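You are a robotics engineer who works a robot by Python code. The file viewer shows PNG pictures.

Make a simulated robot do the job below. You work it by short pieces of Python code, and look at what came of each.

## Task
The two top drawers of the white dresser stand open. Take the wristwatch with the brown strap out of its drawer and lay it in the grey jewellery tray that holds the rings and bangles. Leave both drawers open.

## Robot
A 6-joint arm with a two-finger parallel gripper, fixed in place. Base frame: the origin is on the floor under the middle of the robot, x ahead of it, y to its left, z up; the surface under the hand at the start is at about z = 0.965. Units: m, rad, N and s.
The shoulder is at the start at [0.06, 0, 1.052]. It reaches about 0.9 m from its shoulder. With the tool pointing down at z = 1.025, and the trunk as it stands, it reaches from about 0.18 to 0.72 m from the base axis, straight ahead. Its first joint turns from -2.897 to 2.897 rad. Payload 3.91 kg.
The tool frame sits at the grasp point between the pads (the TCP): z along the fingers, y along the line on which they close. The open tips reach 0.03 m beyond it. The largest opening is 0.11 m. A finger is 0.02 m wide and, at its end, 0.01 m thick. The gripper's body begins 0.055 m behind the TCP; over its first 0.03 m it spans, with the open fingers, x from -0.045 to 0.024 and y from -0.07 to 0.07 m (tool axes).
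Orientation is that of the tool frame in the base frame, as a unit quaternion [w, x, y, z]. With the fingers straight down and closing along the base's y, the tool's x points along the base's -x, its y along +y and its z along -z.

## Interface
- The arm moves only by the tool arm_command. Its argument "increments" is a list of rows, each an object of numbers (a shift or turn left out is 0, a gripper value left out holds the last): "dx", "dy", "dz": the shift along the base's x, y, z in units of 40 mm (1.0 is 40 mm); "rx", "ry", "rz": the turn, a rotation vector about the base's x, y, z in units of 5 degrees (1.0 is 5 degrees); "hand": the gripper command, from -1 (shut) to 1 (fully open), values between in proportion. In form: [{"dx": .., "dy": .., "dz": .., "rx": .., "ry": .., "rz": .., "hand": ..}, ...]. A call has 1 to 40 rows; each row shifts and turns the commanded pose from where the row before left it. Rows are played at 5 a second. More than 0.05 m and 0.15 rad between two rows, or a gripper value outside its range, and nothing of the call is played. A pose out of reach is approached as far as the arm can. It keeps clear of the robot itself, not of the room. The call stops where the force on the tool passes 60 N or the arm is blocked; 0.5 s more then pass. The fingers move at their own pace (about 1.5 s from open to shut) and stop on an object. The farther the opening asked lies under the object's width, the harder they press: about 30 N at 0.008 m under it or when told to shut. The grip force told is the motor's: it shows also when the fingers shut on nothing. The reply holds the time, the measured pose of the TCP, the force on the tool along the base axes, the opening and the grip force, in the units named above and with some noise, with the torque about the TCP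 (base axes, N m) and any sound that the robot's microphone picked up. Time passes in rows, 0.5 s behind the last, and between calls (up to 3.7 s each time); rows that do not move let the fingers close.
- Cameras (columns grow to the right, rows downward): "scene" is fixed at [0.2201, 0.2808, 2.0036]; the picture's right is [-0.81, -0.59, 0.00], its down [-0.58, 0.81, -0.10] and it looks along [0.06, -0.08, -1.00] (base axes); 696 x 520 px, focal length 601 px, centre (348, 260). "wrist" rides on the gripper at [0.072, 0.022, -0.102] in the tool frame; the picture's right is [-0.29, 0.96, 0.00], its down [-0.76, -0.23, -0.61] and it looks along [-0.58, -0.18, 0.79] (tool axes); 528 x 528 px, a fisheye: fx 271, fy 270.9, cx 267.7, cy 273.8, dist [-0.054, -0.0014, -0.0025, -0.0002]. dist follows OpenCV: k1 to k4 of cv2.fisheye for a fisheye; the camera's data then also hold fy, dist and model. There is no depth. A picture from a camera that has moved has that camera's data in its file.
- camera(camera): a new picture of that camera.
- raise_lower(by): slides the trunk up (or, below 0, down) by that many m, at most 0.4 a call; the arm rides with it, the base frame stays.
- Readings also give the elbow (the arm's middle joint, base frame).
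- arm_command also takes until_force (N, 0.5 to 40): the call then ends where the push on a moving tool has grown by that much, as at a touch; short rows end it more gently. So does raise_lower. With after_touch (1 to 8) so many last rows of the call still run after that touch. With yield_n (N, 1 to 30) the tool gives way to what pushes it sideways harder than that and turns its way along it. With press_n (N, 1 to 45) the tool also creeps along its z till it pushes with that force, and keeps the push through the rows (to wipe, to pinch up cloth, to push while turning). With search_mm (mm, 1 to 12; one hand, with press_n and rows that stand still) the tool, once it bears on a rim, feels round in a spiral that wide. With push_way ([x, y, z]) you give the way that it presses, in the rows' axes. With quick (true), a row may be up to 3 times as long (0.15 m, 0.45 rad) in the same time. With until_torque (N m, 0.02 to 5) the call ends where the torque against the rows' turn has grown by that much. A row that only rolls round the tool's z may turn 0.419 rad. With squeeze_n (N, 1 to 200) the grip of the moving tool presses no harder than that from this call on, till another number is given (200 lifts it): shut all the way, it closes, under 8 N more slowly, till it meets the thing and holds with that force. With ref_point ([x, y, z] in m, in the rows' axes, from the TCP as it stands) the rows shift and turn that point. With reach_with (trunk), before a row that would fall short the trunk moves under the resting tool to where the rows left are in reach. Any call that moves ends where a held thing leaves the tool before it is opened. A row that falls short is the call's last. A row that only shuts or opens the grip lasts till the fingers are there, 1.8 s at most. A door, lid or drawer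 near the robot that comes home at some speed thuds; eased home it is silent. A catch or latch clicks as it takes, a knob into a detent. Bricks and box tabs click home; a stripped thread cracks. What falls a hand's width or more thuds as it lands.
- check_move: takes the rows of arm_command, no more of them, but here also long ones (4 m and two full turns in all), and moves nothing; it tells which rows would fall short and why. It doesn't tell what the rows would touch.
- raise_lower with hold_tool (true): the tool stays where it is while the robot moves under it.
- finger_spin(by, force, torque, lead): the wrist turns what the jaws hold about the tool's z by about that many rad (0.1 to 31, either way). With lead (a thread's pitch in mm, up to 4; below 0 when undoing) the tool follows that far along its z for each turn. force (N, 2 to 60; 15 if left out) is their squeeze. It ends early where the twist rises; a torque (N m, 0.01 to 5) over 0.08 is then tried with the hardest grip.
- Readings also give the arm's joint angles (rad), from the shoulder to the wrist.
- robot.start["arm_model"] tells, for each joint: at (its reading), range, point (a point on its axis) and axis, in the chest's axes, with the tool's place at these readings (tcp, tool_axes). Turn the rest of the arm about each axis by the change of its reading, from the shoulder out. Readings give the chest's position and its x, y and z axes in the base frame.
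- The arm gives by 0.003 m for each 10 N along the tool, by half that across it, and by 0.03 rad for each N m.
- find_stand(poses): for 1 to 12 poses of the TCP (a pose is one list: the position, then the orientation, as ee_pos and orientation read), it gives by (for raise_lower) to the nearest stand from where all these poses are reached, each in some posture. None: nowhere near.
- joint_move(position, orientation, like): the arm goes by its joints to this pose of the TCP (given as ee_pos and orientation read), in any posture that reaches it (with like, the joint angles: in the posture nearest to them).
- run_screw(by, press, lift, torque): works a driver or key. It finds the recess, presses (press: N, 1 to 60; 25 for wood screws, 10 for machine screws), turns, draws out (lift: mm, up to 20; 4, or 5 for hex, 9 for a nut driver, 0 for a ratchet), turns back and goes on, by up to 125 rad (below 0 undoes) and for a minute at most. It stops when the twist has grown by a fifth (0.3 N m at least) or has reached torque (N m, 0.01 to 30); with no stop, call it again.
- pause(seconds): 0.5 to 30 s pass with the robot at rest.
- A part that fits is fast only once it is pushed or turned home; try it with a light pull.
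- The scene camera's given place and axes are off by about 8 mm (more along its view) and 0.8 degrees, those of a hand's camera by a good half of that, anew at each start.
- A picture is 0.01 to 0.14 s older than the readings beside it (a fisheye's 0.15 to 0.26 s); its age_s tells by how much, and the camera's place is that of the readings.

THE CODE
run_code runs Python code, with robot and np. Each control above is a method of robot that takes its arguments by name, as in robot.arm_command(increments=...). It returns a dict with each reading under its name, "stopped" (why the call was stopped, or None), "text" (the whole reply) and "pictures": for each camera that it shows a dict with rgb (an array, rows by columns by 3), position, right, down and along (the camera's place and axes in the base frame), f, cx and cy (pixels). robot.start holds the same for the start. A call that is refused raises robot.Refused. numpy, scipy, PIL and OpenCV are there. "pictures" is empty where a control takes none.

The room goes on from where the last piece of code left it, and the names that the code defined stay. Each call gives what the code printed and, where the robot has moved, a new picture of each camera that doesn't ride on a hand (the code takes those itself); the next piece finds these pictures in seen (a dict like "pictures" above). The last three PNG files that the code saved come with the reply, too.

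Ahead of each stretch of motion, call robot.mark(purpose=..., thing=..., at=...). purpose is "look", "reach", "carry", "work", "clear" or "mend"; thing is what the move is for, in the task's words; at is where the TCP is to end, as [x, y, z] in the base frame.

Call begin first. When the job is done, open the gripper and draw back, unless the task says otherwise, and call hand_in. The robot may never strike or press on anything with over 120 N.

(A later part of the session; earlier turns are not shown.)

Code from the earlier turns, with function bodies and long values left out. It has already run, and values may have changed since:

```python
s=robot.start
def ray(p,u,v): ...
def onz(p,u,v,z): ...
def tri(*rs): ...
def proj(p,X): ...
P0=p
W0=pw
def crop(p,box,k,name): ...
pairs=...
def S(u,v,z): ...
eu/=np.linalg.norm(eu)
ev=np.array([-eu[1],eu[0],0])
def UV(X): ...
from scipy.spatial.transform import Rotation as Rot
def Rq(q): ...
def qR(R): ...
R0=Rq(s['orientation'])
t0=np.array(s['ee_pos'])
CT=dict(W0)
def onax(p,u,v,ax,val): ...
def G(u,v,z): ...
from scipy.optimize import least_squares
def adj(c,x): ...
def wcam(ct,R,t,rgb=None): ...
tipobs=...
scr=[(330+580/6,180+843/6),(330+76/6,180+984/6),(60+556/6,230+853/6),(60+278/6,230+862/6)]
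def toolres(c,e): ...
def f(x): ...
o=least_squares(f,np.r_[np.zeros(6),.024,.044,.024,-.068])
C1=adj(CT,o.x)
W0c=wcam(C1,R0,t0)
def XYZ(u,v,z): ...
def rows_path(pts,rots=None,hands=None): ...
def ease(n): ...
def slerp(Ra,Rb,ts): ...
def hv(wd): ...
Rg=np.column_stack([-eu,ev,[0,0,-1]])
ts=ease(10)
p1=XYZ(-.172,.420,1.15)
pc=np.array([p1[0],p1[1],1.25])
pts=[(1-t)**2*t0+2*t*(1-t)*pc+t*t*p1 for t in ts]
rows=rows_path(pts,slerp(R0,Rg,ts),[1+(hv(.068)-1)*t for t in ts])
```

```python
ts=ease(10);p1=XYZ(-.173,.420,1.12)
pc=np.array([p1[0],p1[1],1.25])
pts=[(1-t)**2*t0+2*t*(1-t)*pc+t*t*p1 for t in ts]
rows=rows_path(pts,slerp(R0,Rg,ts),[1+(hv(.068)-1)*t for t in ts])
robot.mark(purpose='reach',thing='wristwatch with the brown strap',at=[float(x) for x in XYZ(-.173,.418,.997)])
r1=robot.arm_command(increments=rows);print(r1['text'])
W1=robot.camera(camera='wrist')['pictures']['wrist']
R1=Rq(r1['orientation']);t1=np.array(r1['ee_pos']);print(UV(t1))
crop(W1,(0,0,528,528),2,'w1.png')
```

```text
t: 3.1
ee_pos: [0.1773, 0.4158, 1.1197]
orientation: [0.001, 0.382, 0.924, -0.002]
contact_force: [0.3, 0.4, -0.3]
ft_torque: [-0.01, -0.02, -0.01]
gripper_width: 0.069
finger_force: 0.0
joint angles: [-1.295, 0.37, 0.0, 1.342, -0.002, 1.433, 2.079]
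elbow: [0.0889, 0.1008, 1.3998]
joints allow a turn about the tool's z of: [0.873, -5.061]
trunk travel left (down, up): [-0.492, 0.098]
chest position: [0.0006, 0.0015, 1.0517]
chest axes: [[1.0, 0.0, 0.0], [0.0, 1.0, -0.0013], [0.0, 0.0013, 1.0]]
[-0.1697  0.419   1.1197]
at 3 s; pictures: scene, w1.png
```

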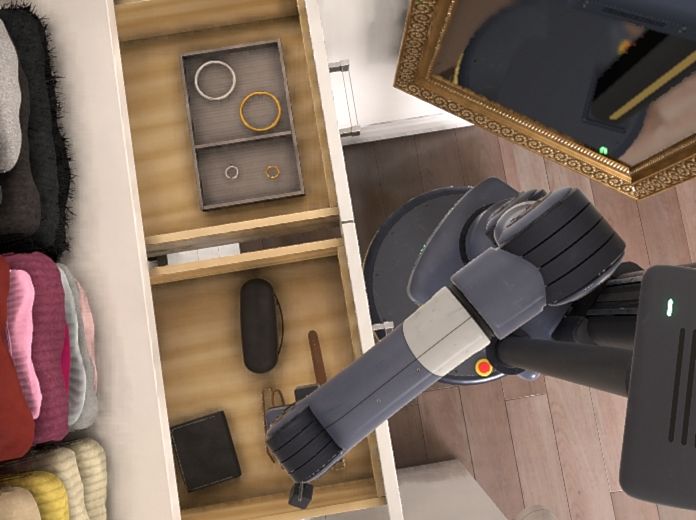

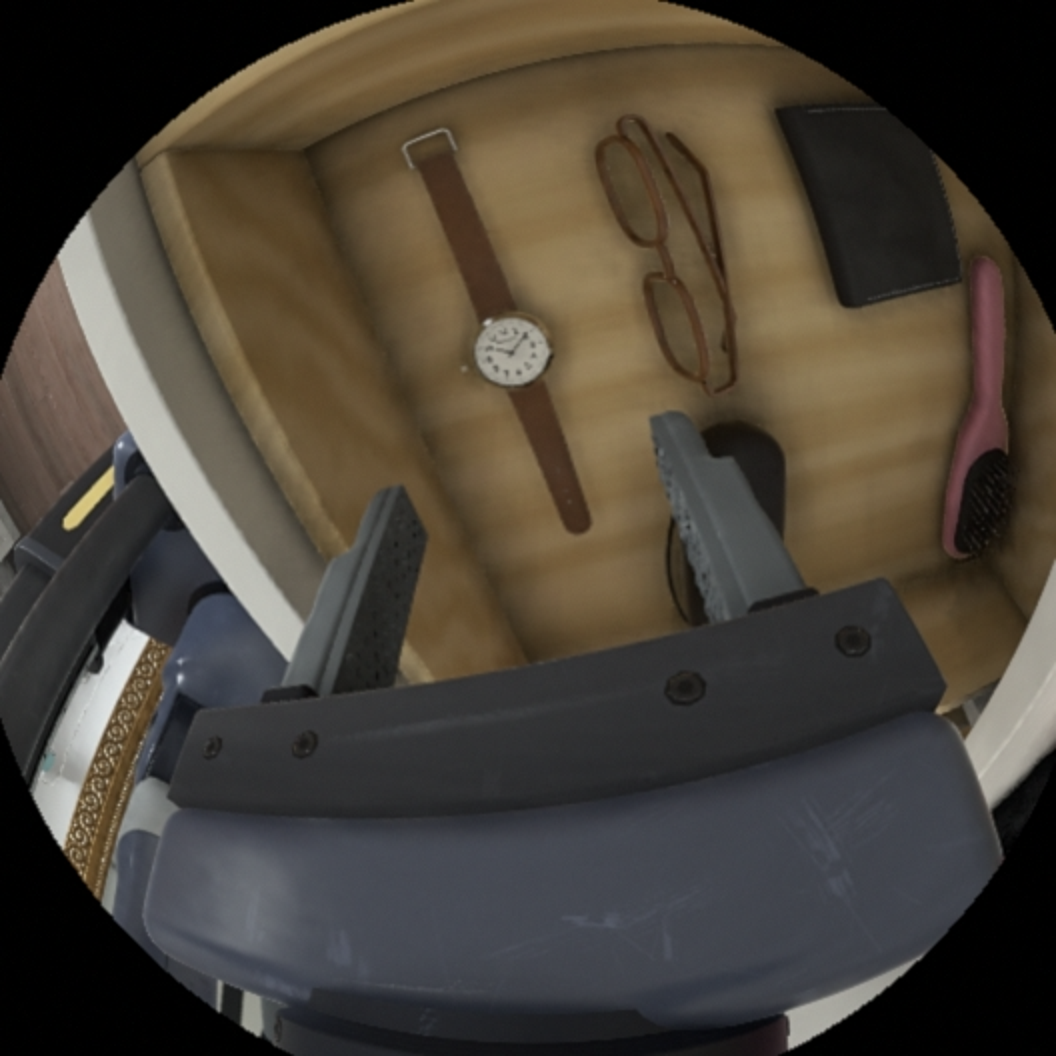

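```python
crop(W1,(180,50,380,290),5,'a.png')
crop(W1,(220,140,292,212),14,'b.png')
crop(W1,(20,50,220,350),4,'c.png')
```

```text
at 3 s; pictures: a.png, b.png, c.png
```

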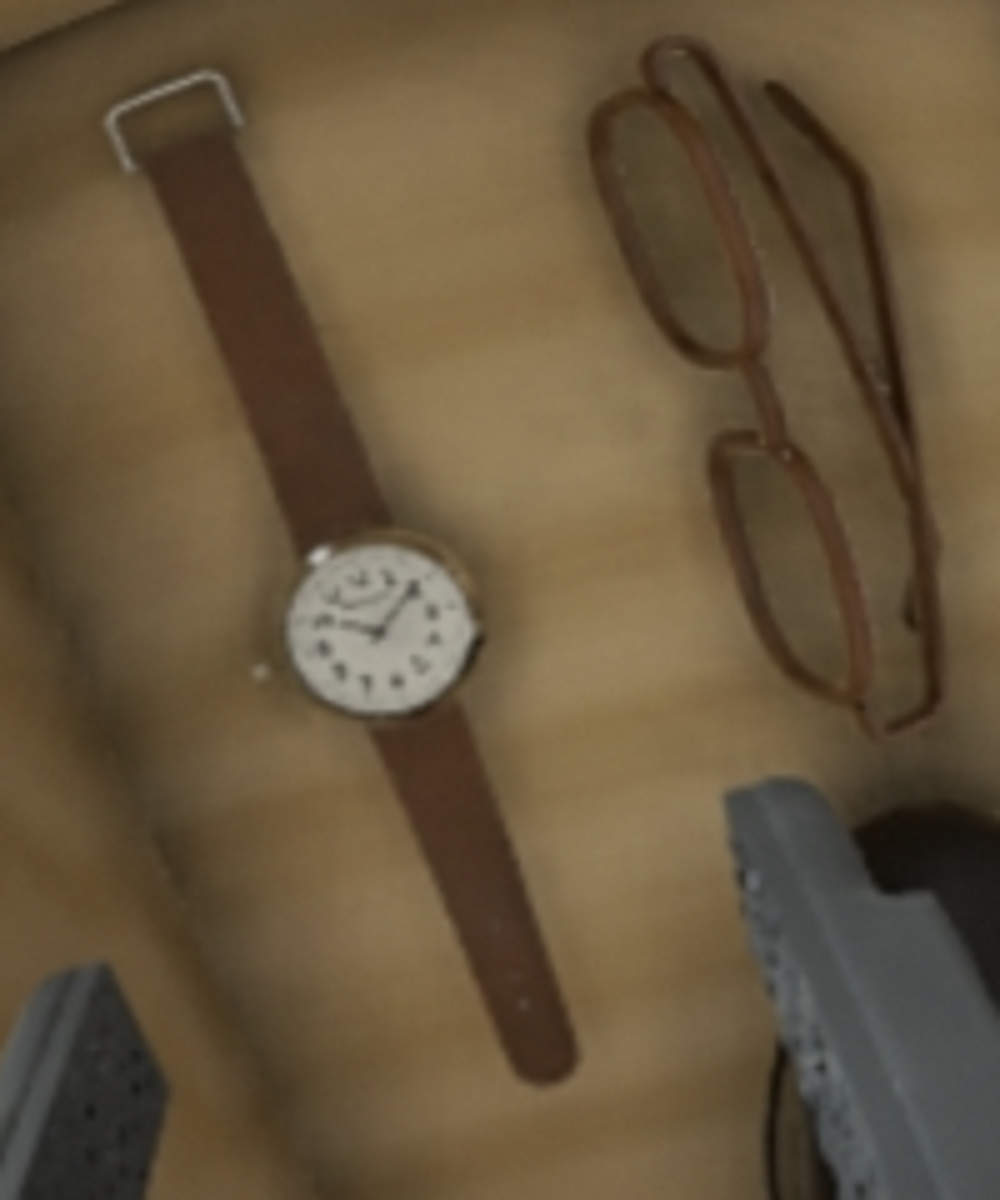

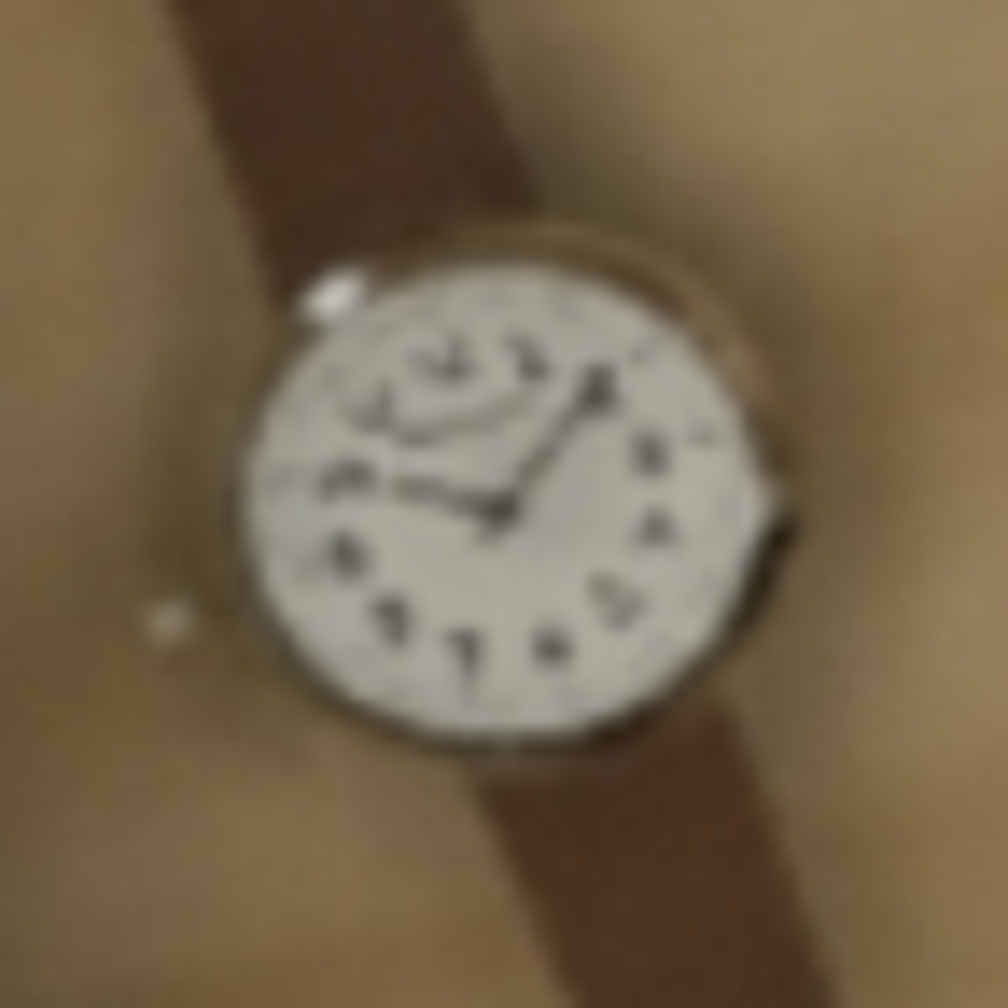

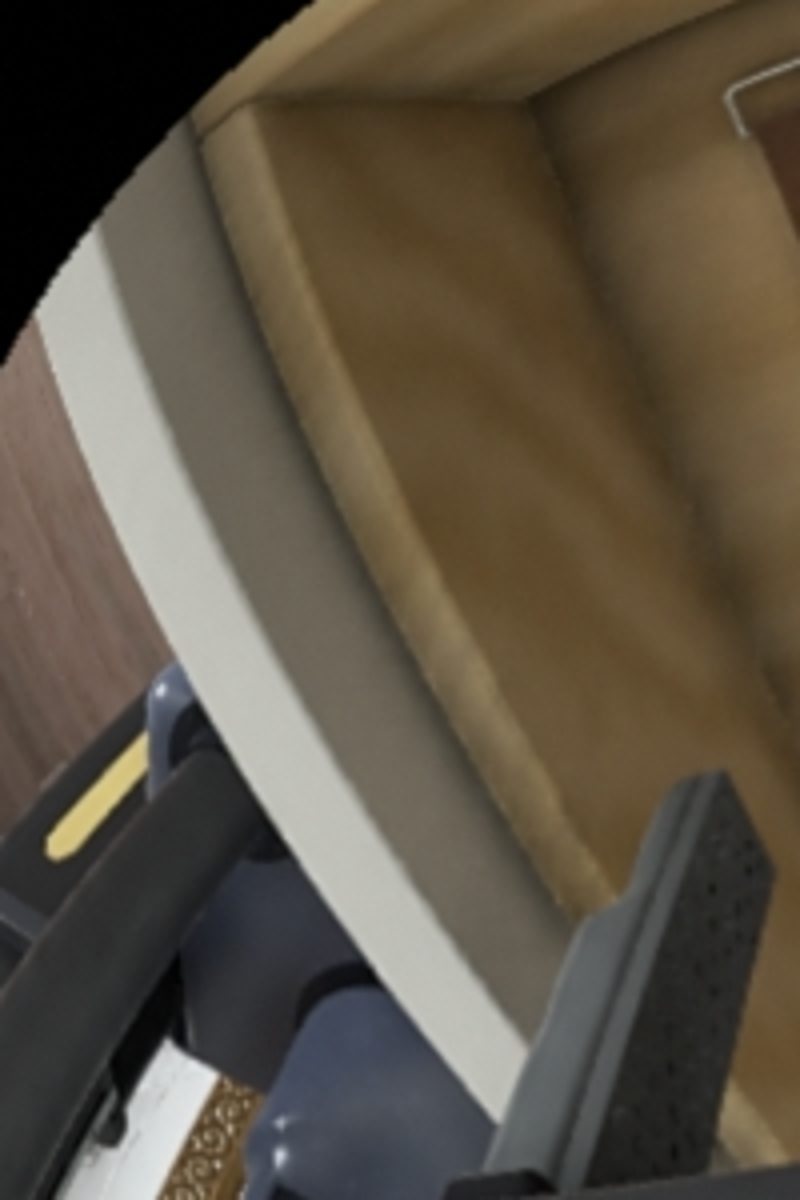

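```python
def pose_of(Wp):
    A=np.column_stack([Wp[k] for k in('right','down','along')]);B=np.column_stack([CT[k] for k in('right','down','along')])
    R=Rot.from_matrix(A@B.T).as_matrix();return R,Wp['position']-R@CT['position']
print(pose_of(W1)[1]-t1,Rot.from_matrix(pose_of(W1)[0]@R1.T).as_rotvec())
poses={'w0':(R0,t0),'w1':(R1,t1)}
obs={'dial':{'s':(250+449/6,300+597/6),'w0':(280+392/5,20+498/5),'w1':(220+503/14,140+505/14)},
'tip':{'s':(250+374/6,300+183/6),'w0':(280+199/5,20+805/5),'w1':(180+551/5,50+1085/5)},
'end':{'s':(250+527/6,300+972/6),'w0':(280+537/5,20+250/5),'w1':(180+185/5,50+148/5)},
'wal1':{'s':(446/2,823/2),'w0':(280+749/5,20+822/5),'w1':(843/2,306/2)},
'wal2':{'s':(482/2,950/2),'w0':(280+871/5,20+581/5),'w1':(779/2,108/2)},
'floorFL':{'s':(250+735/6,300+1065/6),'w1':(20+530/4,50+100/4)},
'boxFL':{'s':(250+765/6,300+1178/6),'w1':(20+257/4,50+101/4)},
'gapout':{'s':(290+643/10,180+408/10),'w0':(190+103/6,190+568/6)},
'gapin':{'s':(290+517/10,180+425/10),'w0':(190+188/6,190+600/6)},
'sideA':{'s':(290+535/10,180+657/10),'w0':(190+290/6,190+432/6)},
'ring1':{'s':(160+431/6,20+914/6),'w0':(190+537/6,190+778/6)},
}
tipobs+= [((.01,.0345,.03),(180+725/5,50+795/5)),((.01,-.0345,.03),(20+724/4,50+771/4)),((-.01,-.0345,.03),(20+777/4,50+872/4))]
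def bundle():
    names=list(obs)
    def cams(x):
        c=adj(CT,x[:6]);d={k:wcam(c,*v) for k,v in poses.items()};d['s']=adj(P0,x[10:16]);return c,d
    c,d=cams(np.zeros(16))
    X0=[tri(*[ray(d[k],u-.5,v-.5) for k,(u,v) in obs[n].items()])[0] for n in names]
    def f(x):
        c,d=cams(x);r=[toolres(c,x[6:10])*.6,x[:3]/.004,x[3:6]/.008,x[10:13]/np.array([.007,.007,.014]),x[13:16]/.012]
        for i,n in enumerate(names):
            for k,uv in obs[n].items(): r.append((proj(d[k],x[16+3*i:19+3*i])-np.array(uv)+.5)/.5)
        return np.concatenate(r)
    o=least_squares(f,np.r_[np.zeros(6),.024,.044,.024,-.068,np.zeros(6),np.concatenate(X0)],loss='soft_l1',x_scale=.005)
    sd=np.sqrt(np.diag(np.linalg.inv(o.jac.T@o.jac)))
    print(o.x[:16],'rms',np.sqrt(np.mean(o.fun**2)),np.abs(o.fun).max())
    Xs={n:o.x[16+3*i:19+3*i] for i,n in enumerate(names)}
    for i,n in enumerate(names):print(n,UV(Xs[n]),sd[16+3*i:19+3*i])
    return (*cams(o.x),Xs)
C1,D,Xs=bundle()
for n,(u,v),z in [('box edge',(400,500),Xs['boxFL'][2]),('box edge',(550,800),Xs['boxFL'][2]),('floor edge',(700,520),.965),('white edge',(250,600),Xs['gapin'][2]),('white edge',(450,940),Xs['gapin'][2])]:
    print(n,UV(onz(D['w1'],20+u/4-.5,50+v/4-.5,z)))
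for n,(u,v),z in [('crown',(135,630),.971),('case R',(790,420),.972),('case top',(440,240),.972)]:
    print(n,UV(onz(D['w1'],220+u/14-.5,140+v/14-.5,z)))
for (u,v) in [(710,470),(740,590),(690,360)]: print('glasses',UV(onz(D['w1'],180+u/5-.5,50+v/5-.5,.967)))
```

```text
[-0.0008  0.0033 -0.0002] [ 0.001   0.0024 -0.0018]
[ 0.0018  0.0031  0.0047  0.0026 -0.0122  0.0028  0.0224  0.0462  0.0253
 -0.0616 -0.0038  0.004  -0.0249 -0.0025  0.0024 -0.0044] rms 0.8241347174699492 3.5009293081250235
dial [-0.1726  0.4096  0.9749] [0.0006 0.0007 0.0019]
tip [-0.0579  0.4133  0.9702] [0.0009 0.001  0.002 ]
end [-0.2745  0.4054  0.9705] [0.0009 0.0009 0.0026]
wal1 [-0.164   0.5766  0.9776] [0.0013 0.0008 0.0026]
wal2 [-0.2692  0.563   0.9766] [0.0011 0.0017 0.0036]
floorFL [-0.3066  0.3535  0.9747] [0.0017 0.0009 0.0037]
boxFL [-0.3086  0.3509  1.0774] [0.0015 0.0008 0.0019]
gapout [0.0906 0.3192 1.111 ] [0.0021 0.0019 0.0032]
gapin [0.0911 0.3382 1.11  ] [0.0022 0.0017 0.0031]
sideA [0.06   0.3434 1.0851] [0.0034 0.0022 0.0048]
ring1 [0.2274 0.5053 0.9788] [0.0037 0.0022 0.0047]
box edge [-0.2332  0.3488  1.0774]
box edge [-0.177   0.3473  1.0774]
floor edge [-0.1858  0.3499  0.965 ]
white edge [-0.2345  0.3422  1.11  ]
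white edge [-0.1767  0.3411  1.11  ]
crown [-0.1706  0.3824  0.971 ]
case R [-0.1722  0.4291  0.972 ]
case top [-0.191  0.411  0.972]
glasses [-0.1855  0.4769  0.967 ]
glasses [-0.1605  0.4771  0.967 ]
glasses [-0.2076  0.4785  0.967 ]
at 3 s; pictures: none, as the robot has not moved
```

```python
Rc=np.array(s['chest axes']).T
t0e=np.array(s['chest position'])+Rc@np.array(s['arm_model']['tcp']);R0e=Rot.from_matrix(Rc@np.array(s['arm_model']['tool_axes']).T).as_matrix()
print(t0e,R0e)
CT=dict(W0);CT['position']=R0e.T@(W0['position']-t0e)
for k in('right','down','along'):CT[k]=R0e.T@W0[k]
print({k:v for k,v in CT.items() if k!='rgb'})
ims=[]
for i in range(4):
    Wx=robot.camera(camera='wrist')['pictures']['wrist'];ims.append(Wx['rgb']);R,t=pose_of(Wx);print(UV(t),Rot.from_matrix(R@Rg.T).as_rotvec())
poses={'w0':pose_of(W0),'w1':pose_of(W1)};print(UV(poses['w1'][1]))
C1,D,Xs=bundle()
for n,(u,v),z in [('box edge',(400,500),Xs['boxFL'][2]),('box edge',(550,800),Xs['boxFL'][2]),('floor edge',(700,520),.965),('white edge',(250,600),Xs['gapin'][2]),('white edge',(450,940),Xs['gapin'][2])]:
    print(n,UV(onz(D['w1'],20+u/4-.5,50+v/4-.5,z)))
for n,(u,v),z in [('crown',(135,630),.971),('case R',(790,420),.972),('case top',(440,240),.972)]:
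    print(n,UV(onz(D['w1'],220+u/14-.5,140+v/14-.5,z)))
```

```text
[0.1829 0.2695 1.263 ] [[-1.     -0.0008 -0.    ]
 [-0.0008  1.     -0.    ]
 [ 0.     -0.     -1.    ]]
{'position': array([ 0.0721,  0.0219, -0.1023]), 'right': array([-0.291 ,  0.9568, -0.0003]), 'down': array([-0.7595, -0.2311, -0.608 ]), 'along': array([-0.5818, -0.1767,  0.7939]), 'f': 271.0, 'cx': 267.7, 'cy': 273.8, 'fy': 270.9, 'dist': array([-0.054 , -0.0014, -0.0025, -0.0002]), 'model': 'fisheye', 'age_s': 0.249}
[-0.1708  0.4192  1.1185] [-0.0049  0.0006  0.0047]
[-0.1708  0.4192  1.1185] [-0.0049  0.0006  0.0047]
[-0.1708  0.4192  1.1185] [-0.0049  0.0006  0.0047]
[-0.1708  0.4192  1.1185] [-0.0049  0.0006  0.0047]
[-0.1708  0.4192  1.1185]
[-0.0004  0.0004  0.005  -0.0023 -0.007  -0.0043  0.0228  0.0453  0.0248
 -0.0626 -0.0018  0.0032 -0.0182 -0.0016  0.0036  0.0018] rms 0.8015943132741918 3.5299205839947945
dial [-0.1737  0.41    0.9708] [0.0006 0.0007 0.0019]
tip [-0.0579  0.4144  0.9655] [0.001 0.001 0.002]
end [-0.2769  0.4051  0.9669] [0.0009 0.0008 0.0025]
wal1 [-0.166   0.5789  0.974 ] [0.0013 0.0008 0.0026]
wal2 [-0.2722  0.5646  0.9735] [0.0011 0.0019 0.0038]
floorFL [-0.3089  0.3526  0.9721] [0.0017 0.0009 0.0037]
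boxFL [-0.31    0.3499  1.0764] [0.0015 0.0008 0.0019]
gapout [0.093  0.3205 1.108 ] [0.0021 0.0019 0.0032]
gapin [0.0935 0.3396 1.1069] [0.0022 0.0017 0.0031]
sideA [0.0618 0.3447 1.0822] [0.0034 0.0022 0.0049]
ring1 [0.2307 0.5098 0.9714] [0.0038 0.0022 0.0048]
box edge [-0.2341  0.3485  1.0764]
box edge [-0.1781  0.3477  1.0764]
floor edge [-0.188   0.3509  0.965 ]
white edge [-0.235   0.3398  1.1069]
white edge [-0.1763  0.3394  1.1069]
crown [-0.1729  0.3833  0.971 ]
case R [-0.1746  0.4298  0.972 ]
case top [-0.1933  0.4116  0.972 ]
at 3 s; pictures: none, as the robot has not moved
```

```python
cmd=p1.copy()
def line(goal,n,**kw):
    global cmd
    pts=[cmd+(goal-cmd)*t for t in ease(n)]
    r=robot.arm_command(increments=rows_path(pts),**kw);cmd=goal.copy();print(r['text']);return r
r2=line(XYZ(-.175,.4135,1.025),6)
W2=robot.camera(camera='wrist')['pictures']['wrist'];W2=robot.camera(camera='wrist')['pictures']['wrist']
poses['w2']=pose_of(W2);print(UV(poses['w2'][1]),Rot.from_matrix(poses['w2'][0]@Rg.T).as_rotvec())
c2=wcam(C1,*poses['w2'])
for n in Xs: print(n,proj(c2,Xs[n])+.5)
crop(W2,(0,0,528,528),2,'w2.png');crop(W2,(130,30,370,360),4,'w2c.png')
```

```text
t: 4.6
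ee_pos: [0.1716, 0.4126, 1.0253]
orientation: [0.001, 0.381, 0.925, -0.004]
contact_force: [-0.3, 0.0, 0.1]
ft_torque: [0.02, -0.01, 0.02]
gripper_width: 0.069
finger_force: 0.1
joint angles: [-1.307, 0.45, 0.0, 1.532, -0.002, 1.162, 2.089]
elbow: [0.0954, 0.1279, 1.3913]
joints allow a turn about the tool's z of: [0.873, -5.061]
trunk travel left (down, up): [-0.492, 0.098]
chest position: [0.0006, 0.0016, 1.0517]
chest axes: [[1.0, 0.0, 0.0], [0.0, 1.0, -0.0014], [0.0, 0.0014, 1.0]]
[-0.1728  0.4111  1.0254] [-0.0072  0.0006  0.0045]
dial [263.8617 218.8483]
tip [306.4073 328.5436]
end [201.7134  67.6472]
wal1 [484.3354 188.4753]
wal2 [454.1398  51.1652]
floorFL [107.4451  68.5725]
boxFL [-21.6071 102.2193]
gapout [257.3835 498.698 ]
gapin [272.6921 497.9565]
sideA [269.3463 478.6207]
ring1 [385.7912 415.429 ]
at 5 s; pictures: scene, w2.png, w2c.png
```

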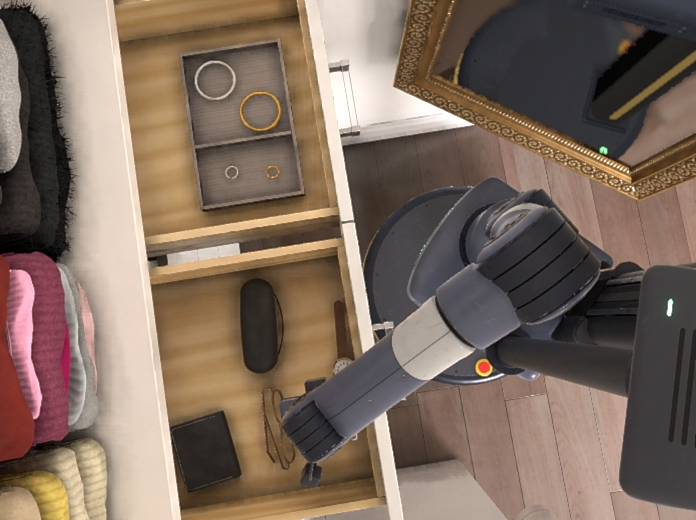

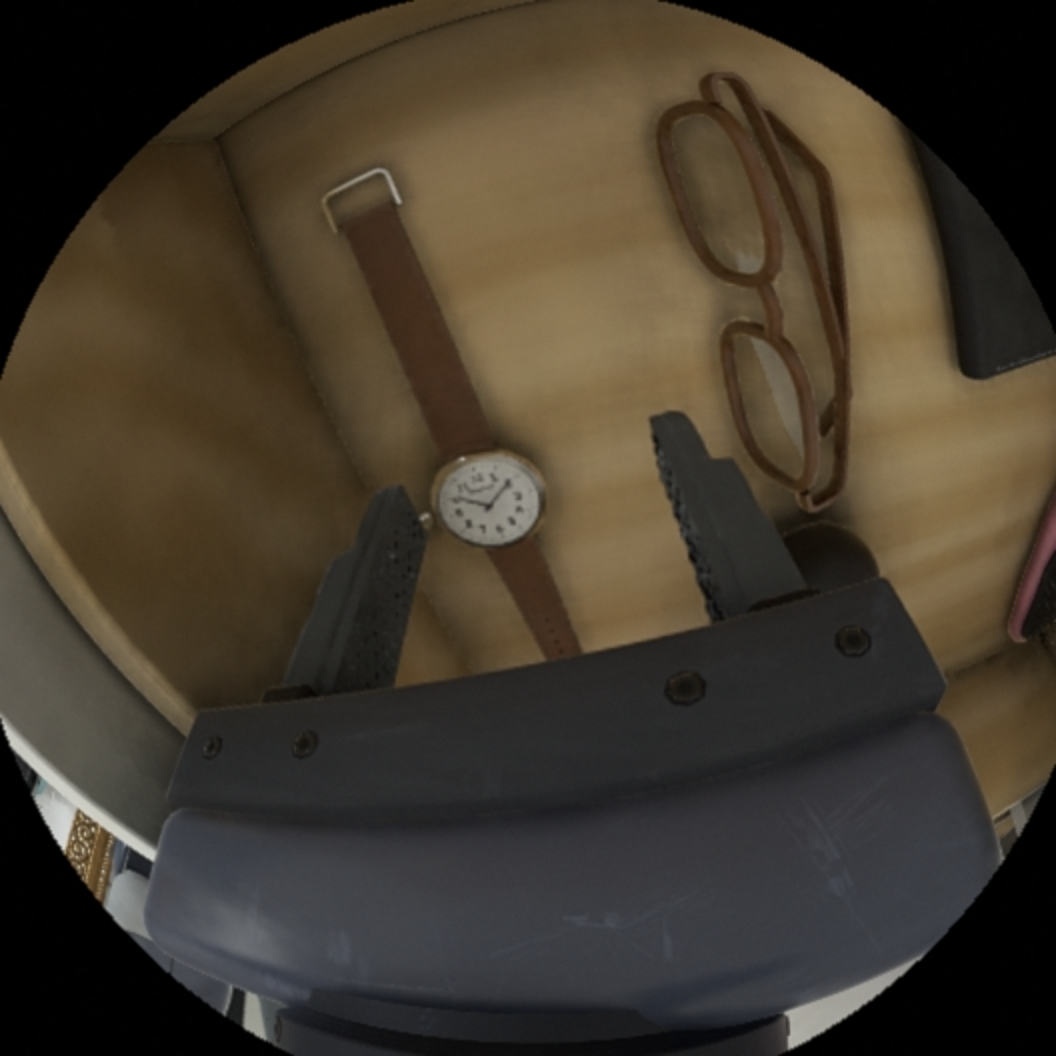

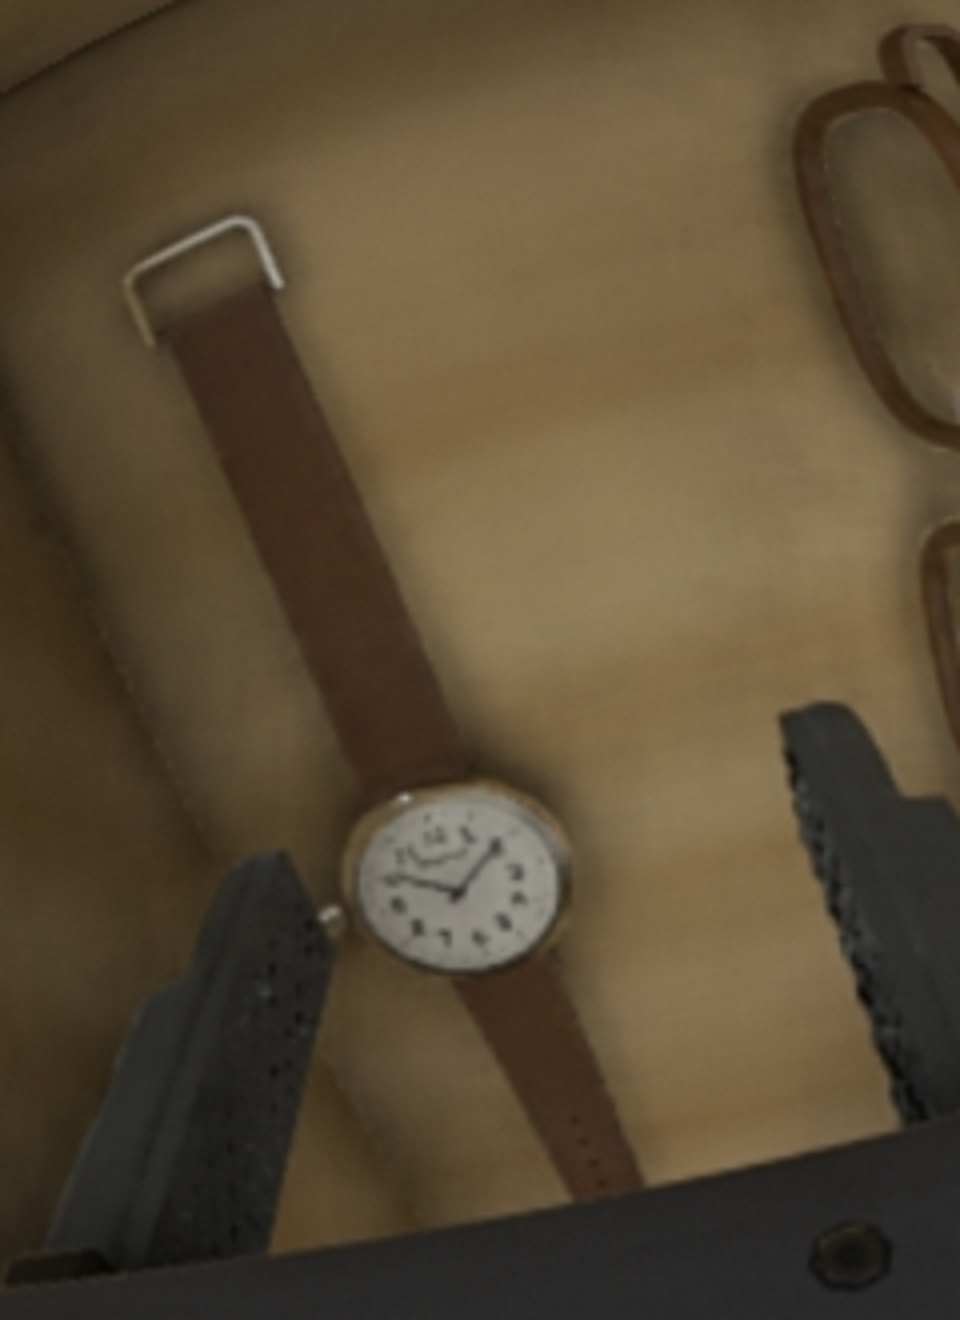

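```python
obs['floorFL']['w2']=(217/2,139/2)
C1,D,Xs=bundle()
P2=robot.camera(camera='scene')['pictures']['scene']
W2b=robot.camera(camera='wrist')['pictures']['wrist']
for n,(u,v),z in [('dial',(458,884),.972),('crown',(322,922),.968),('caseR',(575,870),.97),('caseL',(342,890),.97),('end',(215,308),.9665),('buckle',(185,243),.966),('strap far',(607,1190),.9665),('floor edge',(160,750),.964),('floor edge',(420,1220),.964)]:
    print(n,UV(onz(D['w2'],130+u/4-.5,30+v/4-.5,z)))
for n,(u,v),z in [('box edge',(190,705),1.0765),('box edge',(60,545),1.0765)]:
    print(n,UV(onz(D['w2'],u/2-.5,v/2-.5,z)))
crop(P2,(250,270,410,470),6,'a.png');crop(W2b,(0,0,528,528),2,'b.png')
```

```text
[-0.0002  0.0004  0.0051 -0.0021 -0.0081 -0.005   0.0229  0.0454  0.0248
 -0.0626 -0.0021  0.004  -0.017  -0.0027  0.003   0.0036] rms 0.810166533990807 3.589740251165267
dial [-0.1736  0.41    0.9708] [0.0006 0.0007 0.0019]
tip [-0.0577  0.4145  0.9655] [0.001 0.001 0.002]
end [-0.2768  0.405   0.9668] [0.0009 0.0008 0.0025]
wal1 [-0.166   0.5789  0.9741] [0.0013 0.0008 0.0026]
wal2 [-0.2722  0.5643  0.9739] [0.0011 0.0019 0.0038]
floorFL [-0.309   0.3518  0.9698] [0.0014 0.0008 0.0023]
boxFL [-0.3102  0.3495  1.0758] [0.0015 0.0008 0.0019]
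gapout [0.0936 0.3208 1.1076] [0.0021 0.0019 0.0032]
gapin [0.094  0.3399 1.1065] [0.0022 0.0017 0.0031]
sideA [0.0624 0.345  1.0817] [0.0035 0.0022 0.0049]
ring1 [0.2313 0.5105 0.9713] [0.0038 0.0022 0.0048]
dial [-0.1552  0.3909  0.972 ]
crown [-0.1523  0.3639  0.968 ]
caseR [-0.151  0.41   0.97 ]
caseL [-0.1587  0.3709  0.97  ]
end [-0.2571  0.3873  0.9665]
buckle [-0.2692  0.3865  0.966 ]
strap far [-0.0671  0.3939  0.9665]
floor edge [-0.1916  0.3487  0.964 ]
floor edge [-0.0655  0.3488  0.964 ]
box edge [-0.1932  0.3505  1.0765]
box edge [-0.233   0.3507  1.0765]
at 5 s; pictures: a.png, b.png
```

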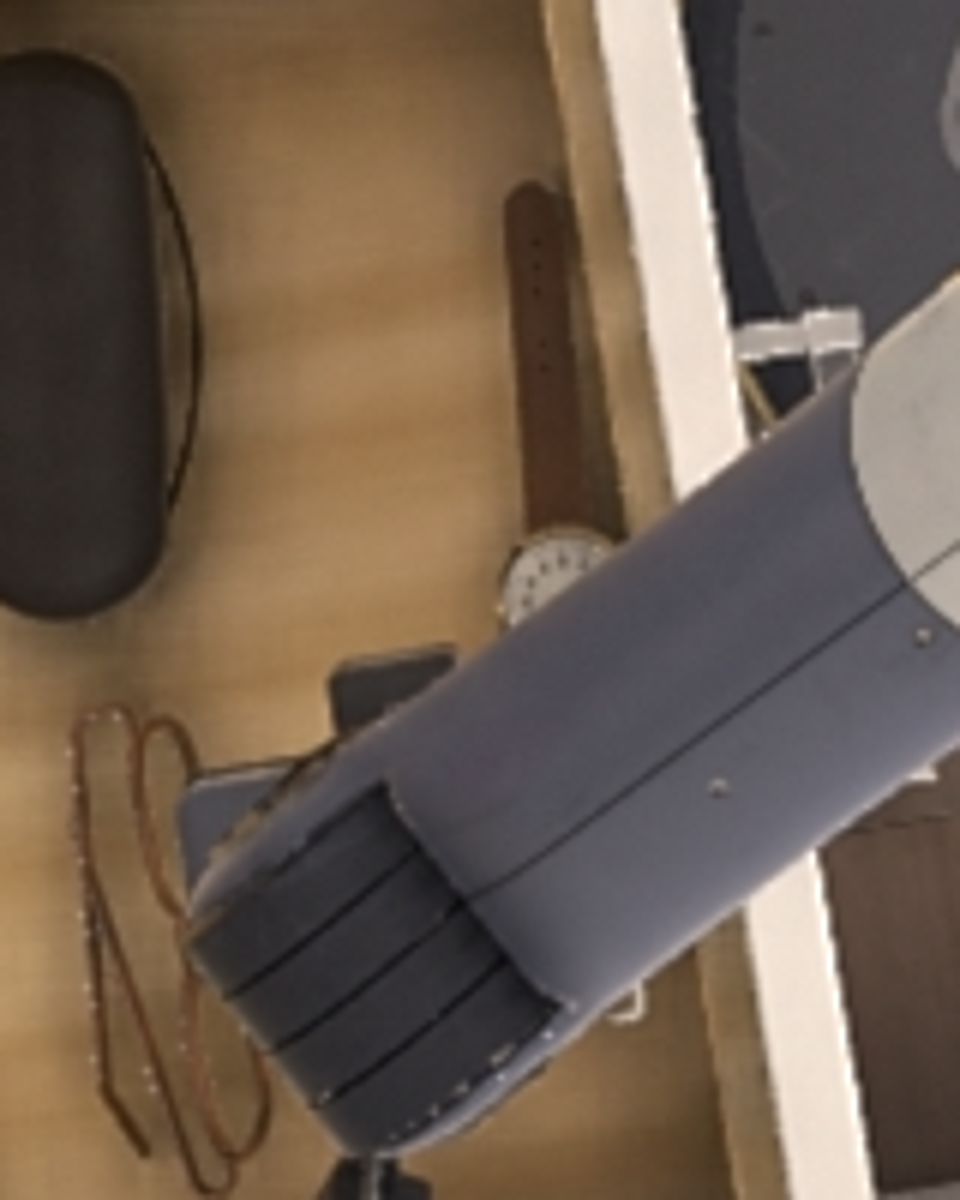

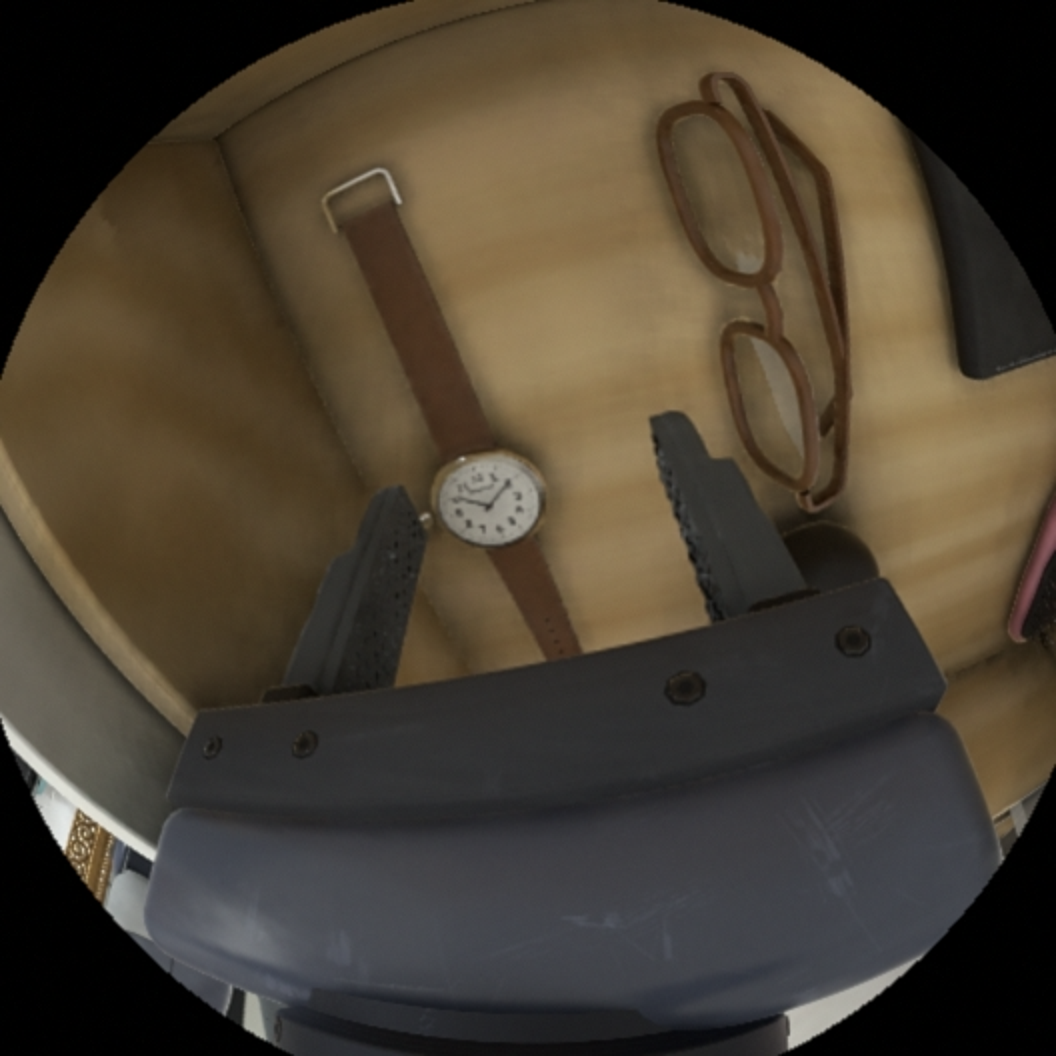

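```python
for n,(u,v) in {'tip in':(187,122),'tip out':(262,100),'tip out2':(300,120),'step in':(385,238),'step out':(465,240),'top out':(745,595)}.items():
    print(n,onax(C1,330+u/6-.5,180+v/6-.5,0,.01))
for n,(u,v) in {'plate R low':(885,578),'plate R up':(946,690),'plate L low':(197,710),'plate L up':(168,800),'blue R':(1000,850),'blue L':(145,920)}.items():
    print(n,onax(C1,u/2-.5,v/2-.5,0,.023))
# dial size in two views -> height
def dialfit(c,img,u0,v0,rad,z):
    g=img.astype(float)[:,:,2];from scipy.ndimage import map_coordinates
    P=[]
    for a in np.linspace(0,2*np.pi,60,endpoint=False):
        rr=np.arange(rad*.72,rad*1.3,.1);val=map_coordinates(g,[v0+rr*np.sin(a),u0+rr*np.cos(a)],order=3)
        i=np.argmin(np.gradient(val));P.append(UV(onz(c,u0+rr[i]*np.cos(a),v0+rr[i]*np.sin(a),z))[:2])
    P=np.array(P);o=least_squares(lambda x:np.linalg.norm(P-x[:2],axis=1)-x[2],np.r_[P.mean(0),.017],loss='cauchy',f_scale=.0002);return o.x
for z in(.968,.972,.976):print(z,dialfit(D['w1'],W1['rgb'],255.4,175.6,18,z)*1000,dialfit(D['w2'],W2['rgb'],244,250.5,24,z)*1000)
B=np.column_stack([eu,ev,[0,0,1]])
def box(x,y,z,n=7):
    return np.array([[a,b,c] for a in np.linspace(*x,n) for b in np.linspace(*y,n) for c in np.linspace(*z,15)])
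def hand(wd):
    h=wd/2;d={}
    d['tips']=np.vstack([box((-.01,.01),(sg*h,sg*(h+.01)),(0,.03)) for sg in(1,-1)])
    d['fing']=np.vstack([box((-.01,.01),(sg*h,sg*(h+.015)),(-.05,.002)) for sg in(1,-1)]+[box((-.013,.013),(sg*h,sg*(h+.015)),(-.07,-.045)) for sg in(1,-1)])
    d['body']=np.vstack([box((-.024,.024),(-.055,.055),(-.125,-.055)),box((-.045,-.024),(-.017,.017),(-.125,-.06))])
    d['cam']=box((.055,.1),(0,.045),(-.135,-.085));return d
def dbox(P,lo,hi):
    q=np.maximum(np.array(lo)-P,P-np.array(hi));return (np.linalg.norm(np.maximum(q,0),axis=1)+np.minimum(q.max(1),0)).min()
obst={'wall':((-.35,.3,.9),(.55,.3507,1.079)),'front':((-.35,.3,.9),(.55,.341,1.109)),'glasses':((-.28,.474,.9),(-.135,.52,1.0)),'gcase':((-.12,.455,.9),(.05,.53,1.01)),'side':((-.33,.3,.9),(-.308,.7,1.09)),'mid':((.058,.3,.9),(.13,.7,1.09)),'top':((-.4,.612,1.09),(.6,1,1.16))}
def clear(R,t,wd):
    out={}
    for k,P in hand(wd).items():
        Q=(P@R.T+t)@B
        out[k]=min((round(dbox(Q,*b)*1000,1),n) for n,b in obst.items())
    return {k:(float(a),b) for k,(a,b) in out.items()}
def grasp(phi,al,off,zlow,dial=(-.155,.391)):
    R=Rot.from_euler('z',-phi,degrees=True).as_matrix()@Rg@Rot.from_euler('y',-al,degrees=True).as_matrix()
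    tip=XYZ(*dial,zlow+.01*np.sin(np.radians(al)))+R[:,1]*off
    return R,tip-.03*R[:,2]
for al,off in[(10,.019),(12,.017),(15,.014)]:
    R,t=grasp(35,al,off,.965);print(al,off,UV(t),UV(R[:,2]),clear(R,t,2*(off+.025)))
```

```text
tip in [0.01   0.0553 0.0298]
tip out [0.01   0.0631 0.0311]
tip out2 [0.01   0.0647 0.0257]
step in [0.01   0.0633 0.0036]
step out [0.01   0.0691 0.0009]
top out [ 0.01    0.0689 -0.041 ]
plate R low [ 0.023   0.0539 -0.0549]
plate R up [ 0.023   0.0536 -0.0734]
plate L low [ 0.023  -0.0537 -0.0545]
plate L up [ 0.023  -0.0525 -0.0735]
blue R [ 0.023   0.0527 -0.094 ]
blue L [ 0.023  -0.0503 -0.0961]
0.968 [-172.8922  409.2647   17.2004] [-151.7103  389.3533   17.2178]
0.972 [-174.0263  409.7864   16.9223] [-154.1377  390.5043   16.772 ]
0.976 [-175.1603  410.308    16.6442] [-156.5651  391.6554   16.3263]
10 0.019 [-0.1484  0.4096  0.9963] [ 0.1422 -0.0996 -0.9848] {'tips': (-0.3, 'gcase'), 'fing': (-3.8, 'gcase'), 'body': (5.7, 'wall'), 'cam': (62.3, 'side')}
12 0.017 [-0.1504  0.4085  0.9964] [ 0.1703 -0.1193 -0.9781] {'tips': (3.5, 'gcase'), 'fing': (-0.8, 'gcase'), 'body': (5.8, 'wall'), 'cam': (56.8, 'side')}
15 0.014 [-0.1533  0.4069  0.9966] [ 0.212  -0.1485 -0.9659] {'tips': (6.1, 'wall'), 'fing': (4.5, 'gcase'), 'body': (6.0, 'wall'), 'cam': (48.2, 'side')}
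at 5 s; pictures: none, as the robot has not moved
```

```python
for (u,v) in [(60,618),(120,595),(160,530),(195,400),(160,200)]: print(UV(onz(D['s'],250+u/6-.5,270+v/6-.5,.98)))
for (u,v) in [(722,345),(735,420),(770,475),(810,510)]: print('gl',UV(onz(D['w2'],u/2-.5,v/2-.5,.965)),UV(onz(D['w2'],u/2-.5,v/2-.5,.985)))
obst['gcase']=((-.118,.478,.9),(.05,.53,1.01));obst['gcase2']=((-.1,.46,.9),(.05,.53,1.01))
dial=(-.1535,.3902)
Rgr,tg=grasp(35,12,.018,.963,dial);wd=.086
print(UV(tg),clear(Rgr,tg,wd))
Ra,ta=poses['w2']
tp=tg+np.array([0,0,.02])
ts=ease(7)
pts=[ta+(tp-ta)*t+ev*.006*np.sin(np.pi*t) for t in ts];rots=slerp(Ra,Rgr,ts);ws=[.069+(wd-.069)*t for t in ts]
for R,t,x in zip(rots,pts,ws):print(UV(t),clear(R,t,x))
rows=rows_path(pts,rots,[hv(x) for x in ws])
print(robot.check_move(increments=rows+[{'dz':-.5}])['text'])
```

```text
[-0.113   0.5092  0.98  ]
[-0.1094  0.492   0.98  ]
[-0.0936  0.4787  0.98  ]
[-0.0598  0.464   0.98  ]
[-0.0037  0.4657  0.98  ]
gl [-0.1873  0.4767  0.965 ] [-0.1947  0.4712  0.985 ]
gl [-0.1601  0.4775  0.965 ] [-0.1709  0.4719  0.985 ]
gl [-0.1352  0.4891  0.965 ] [-0.1492  0.482   0.985 ]
gl [-0.1149  0.5061  0.965 ] [-0.1315  0.4969  0.985 ]
[-0.1483  0.4085  0.9944] {'tips': (5.2, 'wall'), 'fing': (4.5, 'wall'), 'body': (5.9, 'wall'), 'cam': (56.8, 'glasses')}
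[-0.1728  0.4111  1.0254] {'tips': (15.7, 'wall'), 'fing': (10.9, 'wall'), 'body': (5.8, 'wall'), 'cam': (39.8, 'side')}
[-0.1714  0.412   1.0248] {'tips': (15.8, 'wall'), 'fing': (11.1, 'wall'), 'body': (6.3, 'wall'), 'cam': (39.7, 'side')}
[-0.1679  0.4141  1.0232] {'tips': (13.3, 'glasses'), 'fing': (11.4, 'wall'), 'body': (7.2, 'wall'), 'cam': (39.6, 'side')}
[-0.1632  0.4158  1.0211] {'tips': (10.1, 'glasses'), 'fing': (11.3, 'wall'), 'body': (8.1, 'wall'), 'cam': (41.9, 'side')}
[-0.1579  0.4152  1.0187] {'tips': (10.0, 'glasses'), 'fing': (9.9, 'wall'), 'body': (8.1, 'wall'), 'cam': (47.5, 'side')}
[-0.1531  0.4125  1.0166] {'tips': (9.3, 'wall'), 'fing': (7.3, 'wall'), 'body': (7.1, 'wall'), 'cam': (54.0, 'side')}
[-0.1496  0.4097  1.015 ] {'tips': (6.3, 'wall'), 'fing': (5.2, 'wall'), 'body': (6.2, 'wall'), 'cam': (59.6, 'side')}
[-0.1483  0.4085  1.0144] {'tips': (5.2, 'wall'), 'fing': (4.5, 'wall'), 'body': (5.9, 'wall'), 'cam': (61.9, 'side')}
every row is in reach
at 5 s; pictures: scene
```

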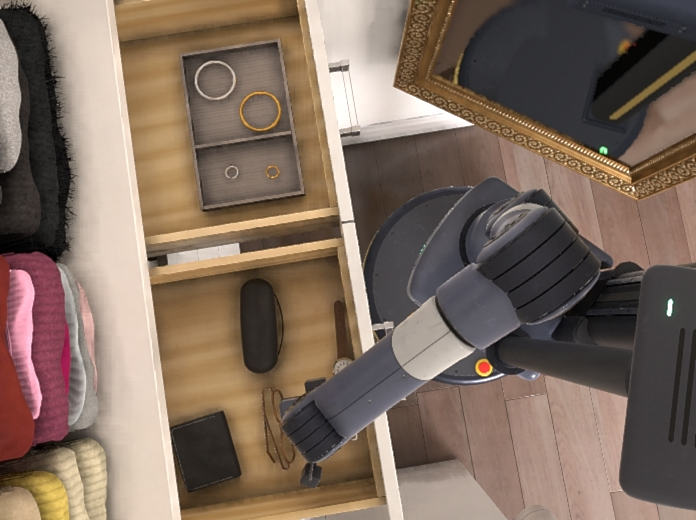

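```python
robot.mark(purpose='reach',thing='wristwatch with the brown strap',at=[float(x) for x in tg])
r3=robot.arm_command(increments=rows,until_force=6);print(r3['text'])
def snap(name):
    robot.camera(camera='wrist');W=robot.camera(camera='wrist')['pictures']['wrist'];poses[name]=pose_of(W);D[name]=wcam(C1,*poses[name],W['rgb']);print(name,UV(poses[name][1]));return W
W3=snap('w3');R,t=poses['w3'];print(Rot.from_matrix(R@Rgr.T).as_rotvec(),clear(R,t,r3['gripper_width']))
uv=proj(D['w3'],XYZ(*dial,.9705));print(uv)
for z in(.968,.972,.976):print(z,dialfit(D['w3'],W3['rgb'],*uv,26,z)*1000)
crop(W3,(0,0,528,528),2,'w3.png');crop(W3,(140,140,380,340),5,'w3c.png')
```

```text
t: 6.7
ee_pos: [0.1863, 0.3955, 1.0134]
orientation: [0.082, 0.641, 0.76, -0.066]
contact_force: [0.5, 1.0, 0.3]
ft_torque: [0.0, -0.01, 0.01]
gripper_width: 0.0857
finger_force: 0.1
joint angles: [-1.307, 0.529, 0.0, 1.47, -0.096, 1.33, 2.738]
elbow: [0.0981, 0.1532, 1.3844]
joints allow a turn about the tool's z of: [0.175, -5.76]
trunk travel left (down, up): [-0.492, 0.098]
chest position: [0.0003, 0.0012, 1.0516]
chest axes: [[1.0, 0.0, 0.0], [0.0, 1.0, -0.0014], [0.0, 0.0014, 1.0]]
w3 [-0.1504  0.4104  1.0139]
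[ 0.0027 -0.0058 -0.0004] {'tips': (7.4, 'wall'), 'fing': (6.4, 'wall'), 'body': (7.4, 'wall'), 'cam': (59.6, 'side')}
[235.6562 235.247 ]
0.968 [-153.068   386.5601   17.5458]
0.972 [-154.9291  389.5223   16.9901]
0.976 [-153.9682  393.3125   17.8773]
at 7 s; pictures: scene, w3.png, w3c.png
```

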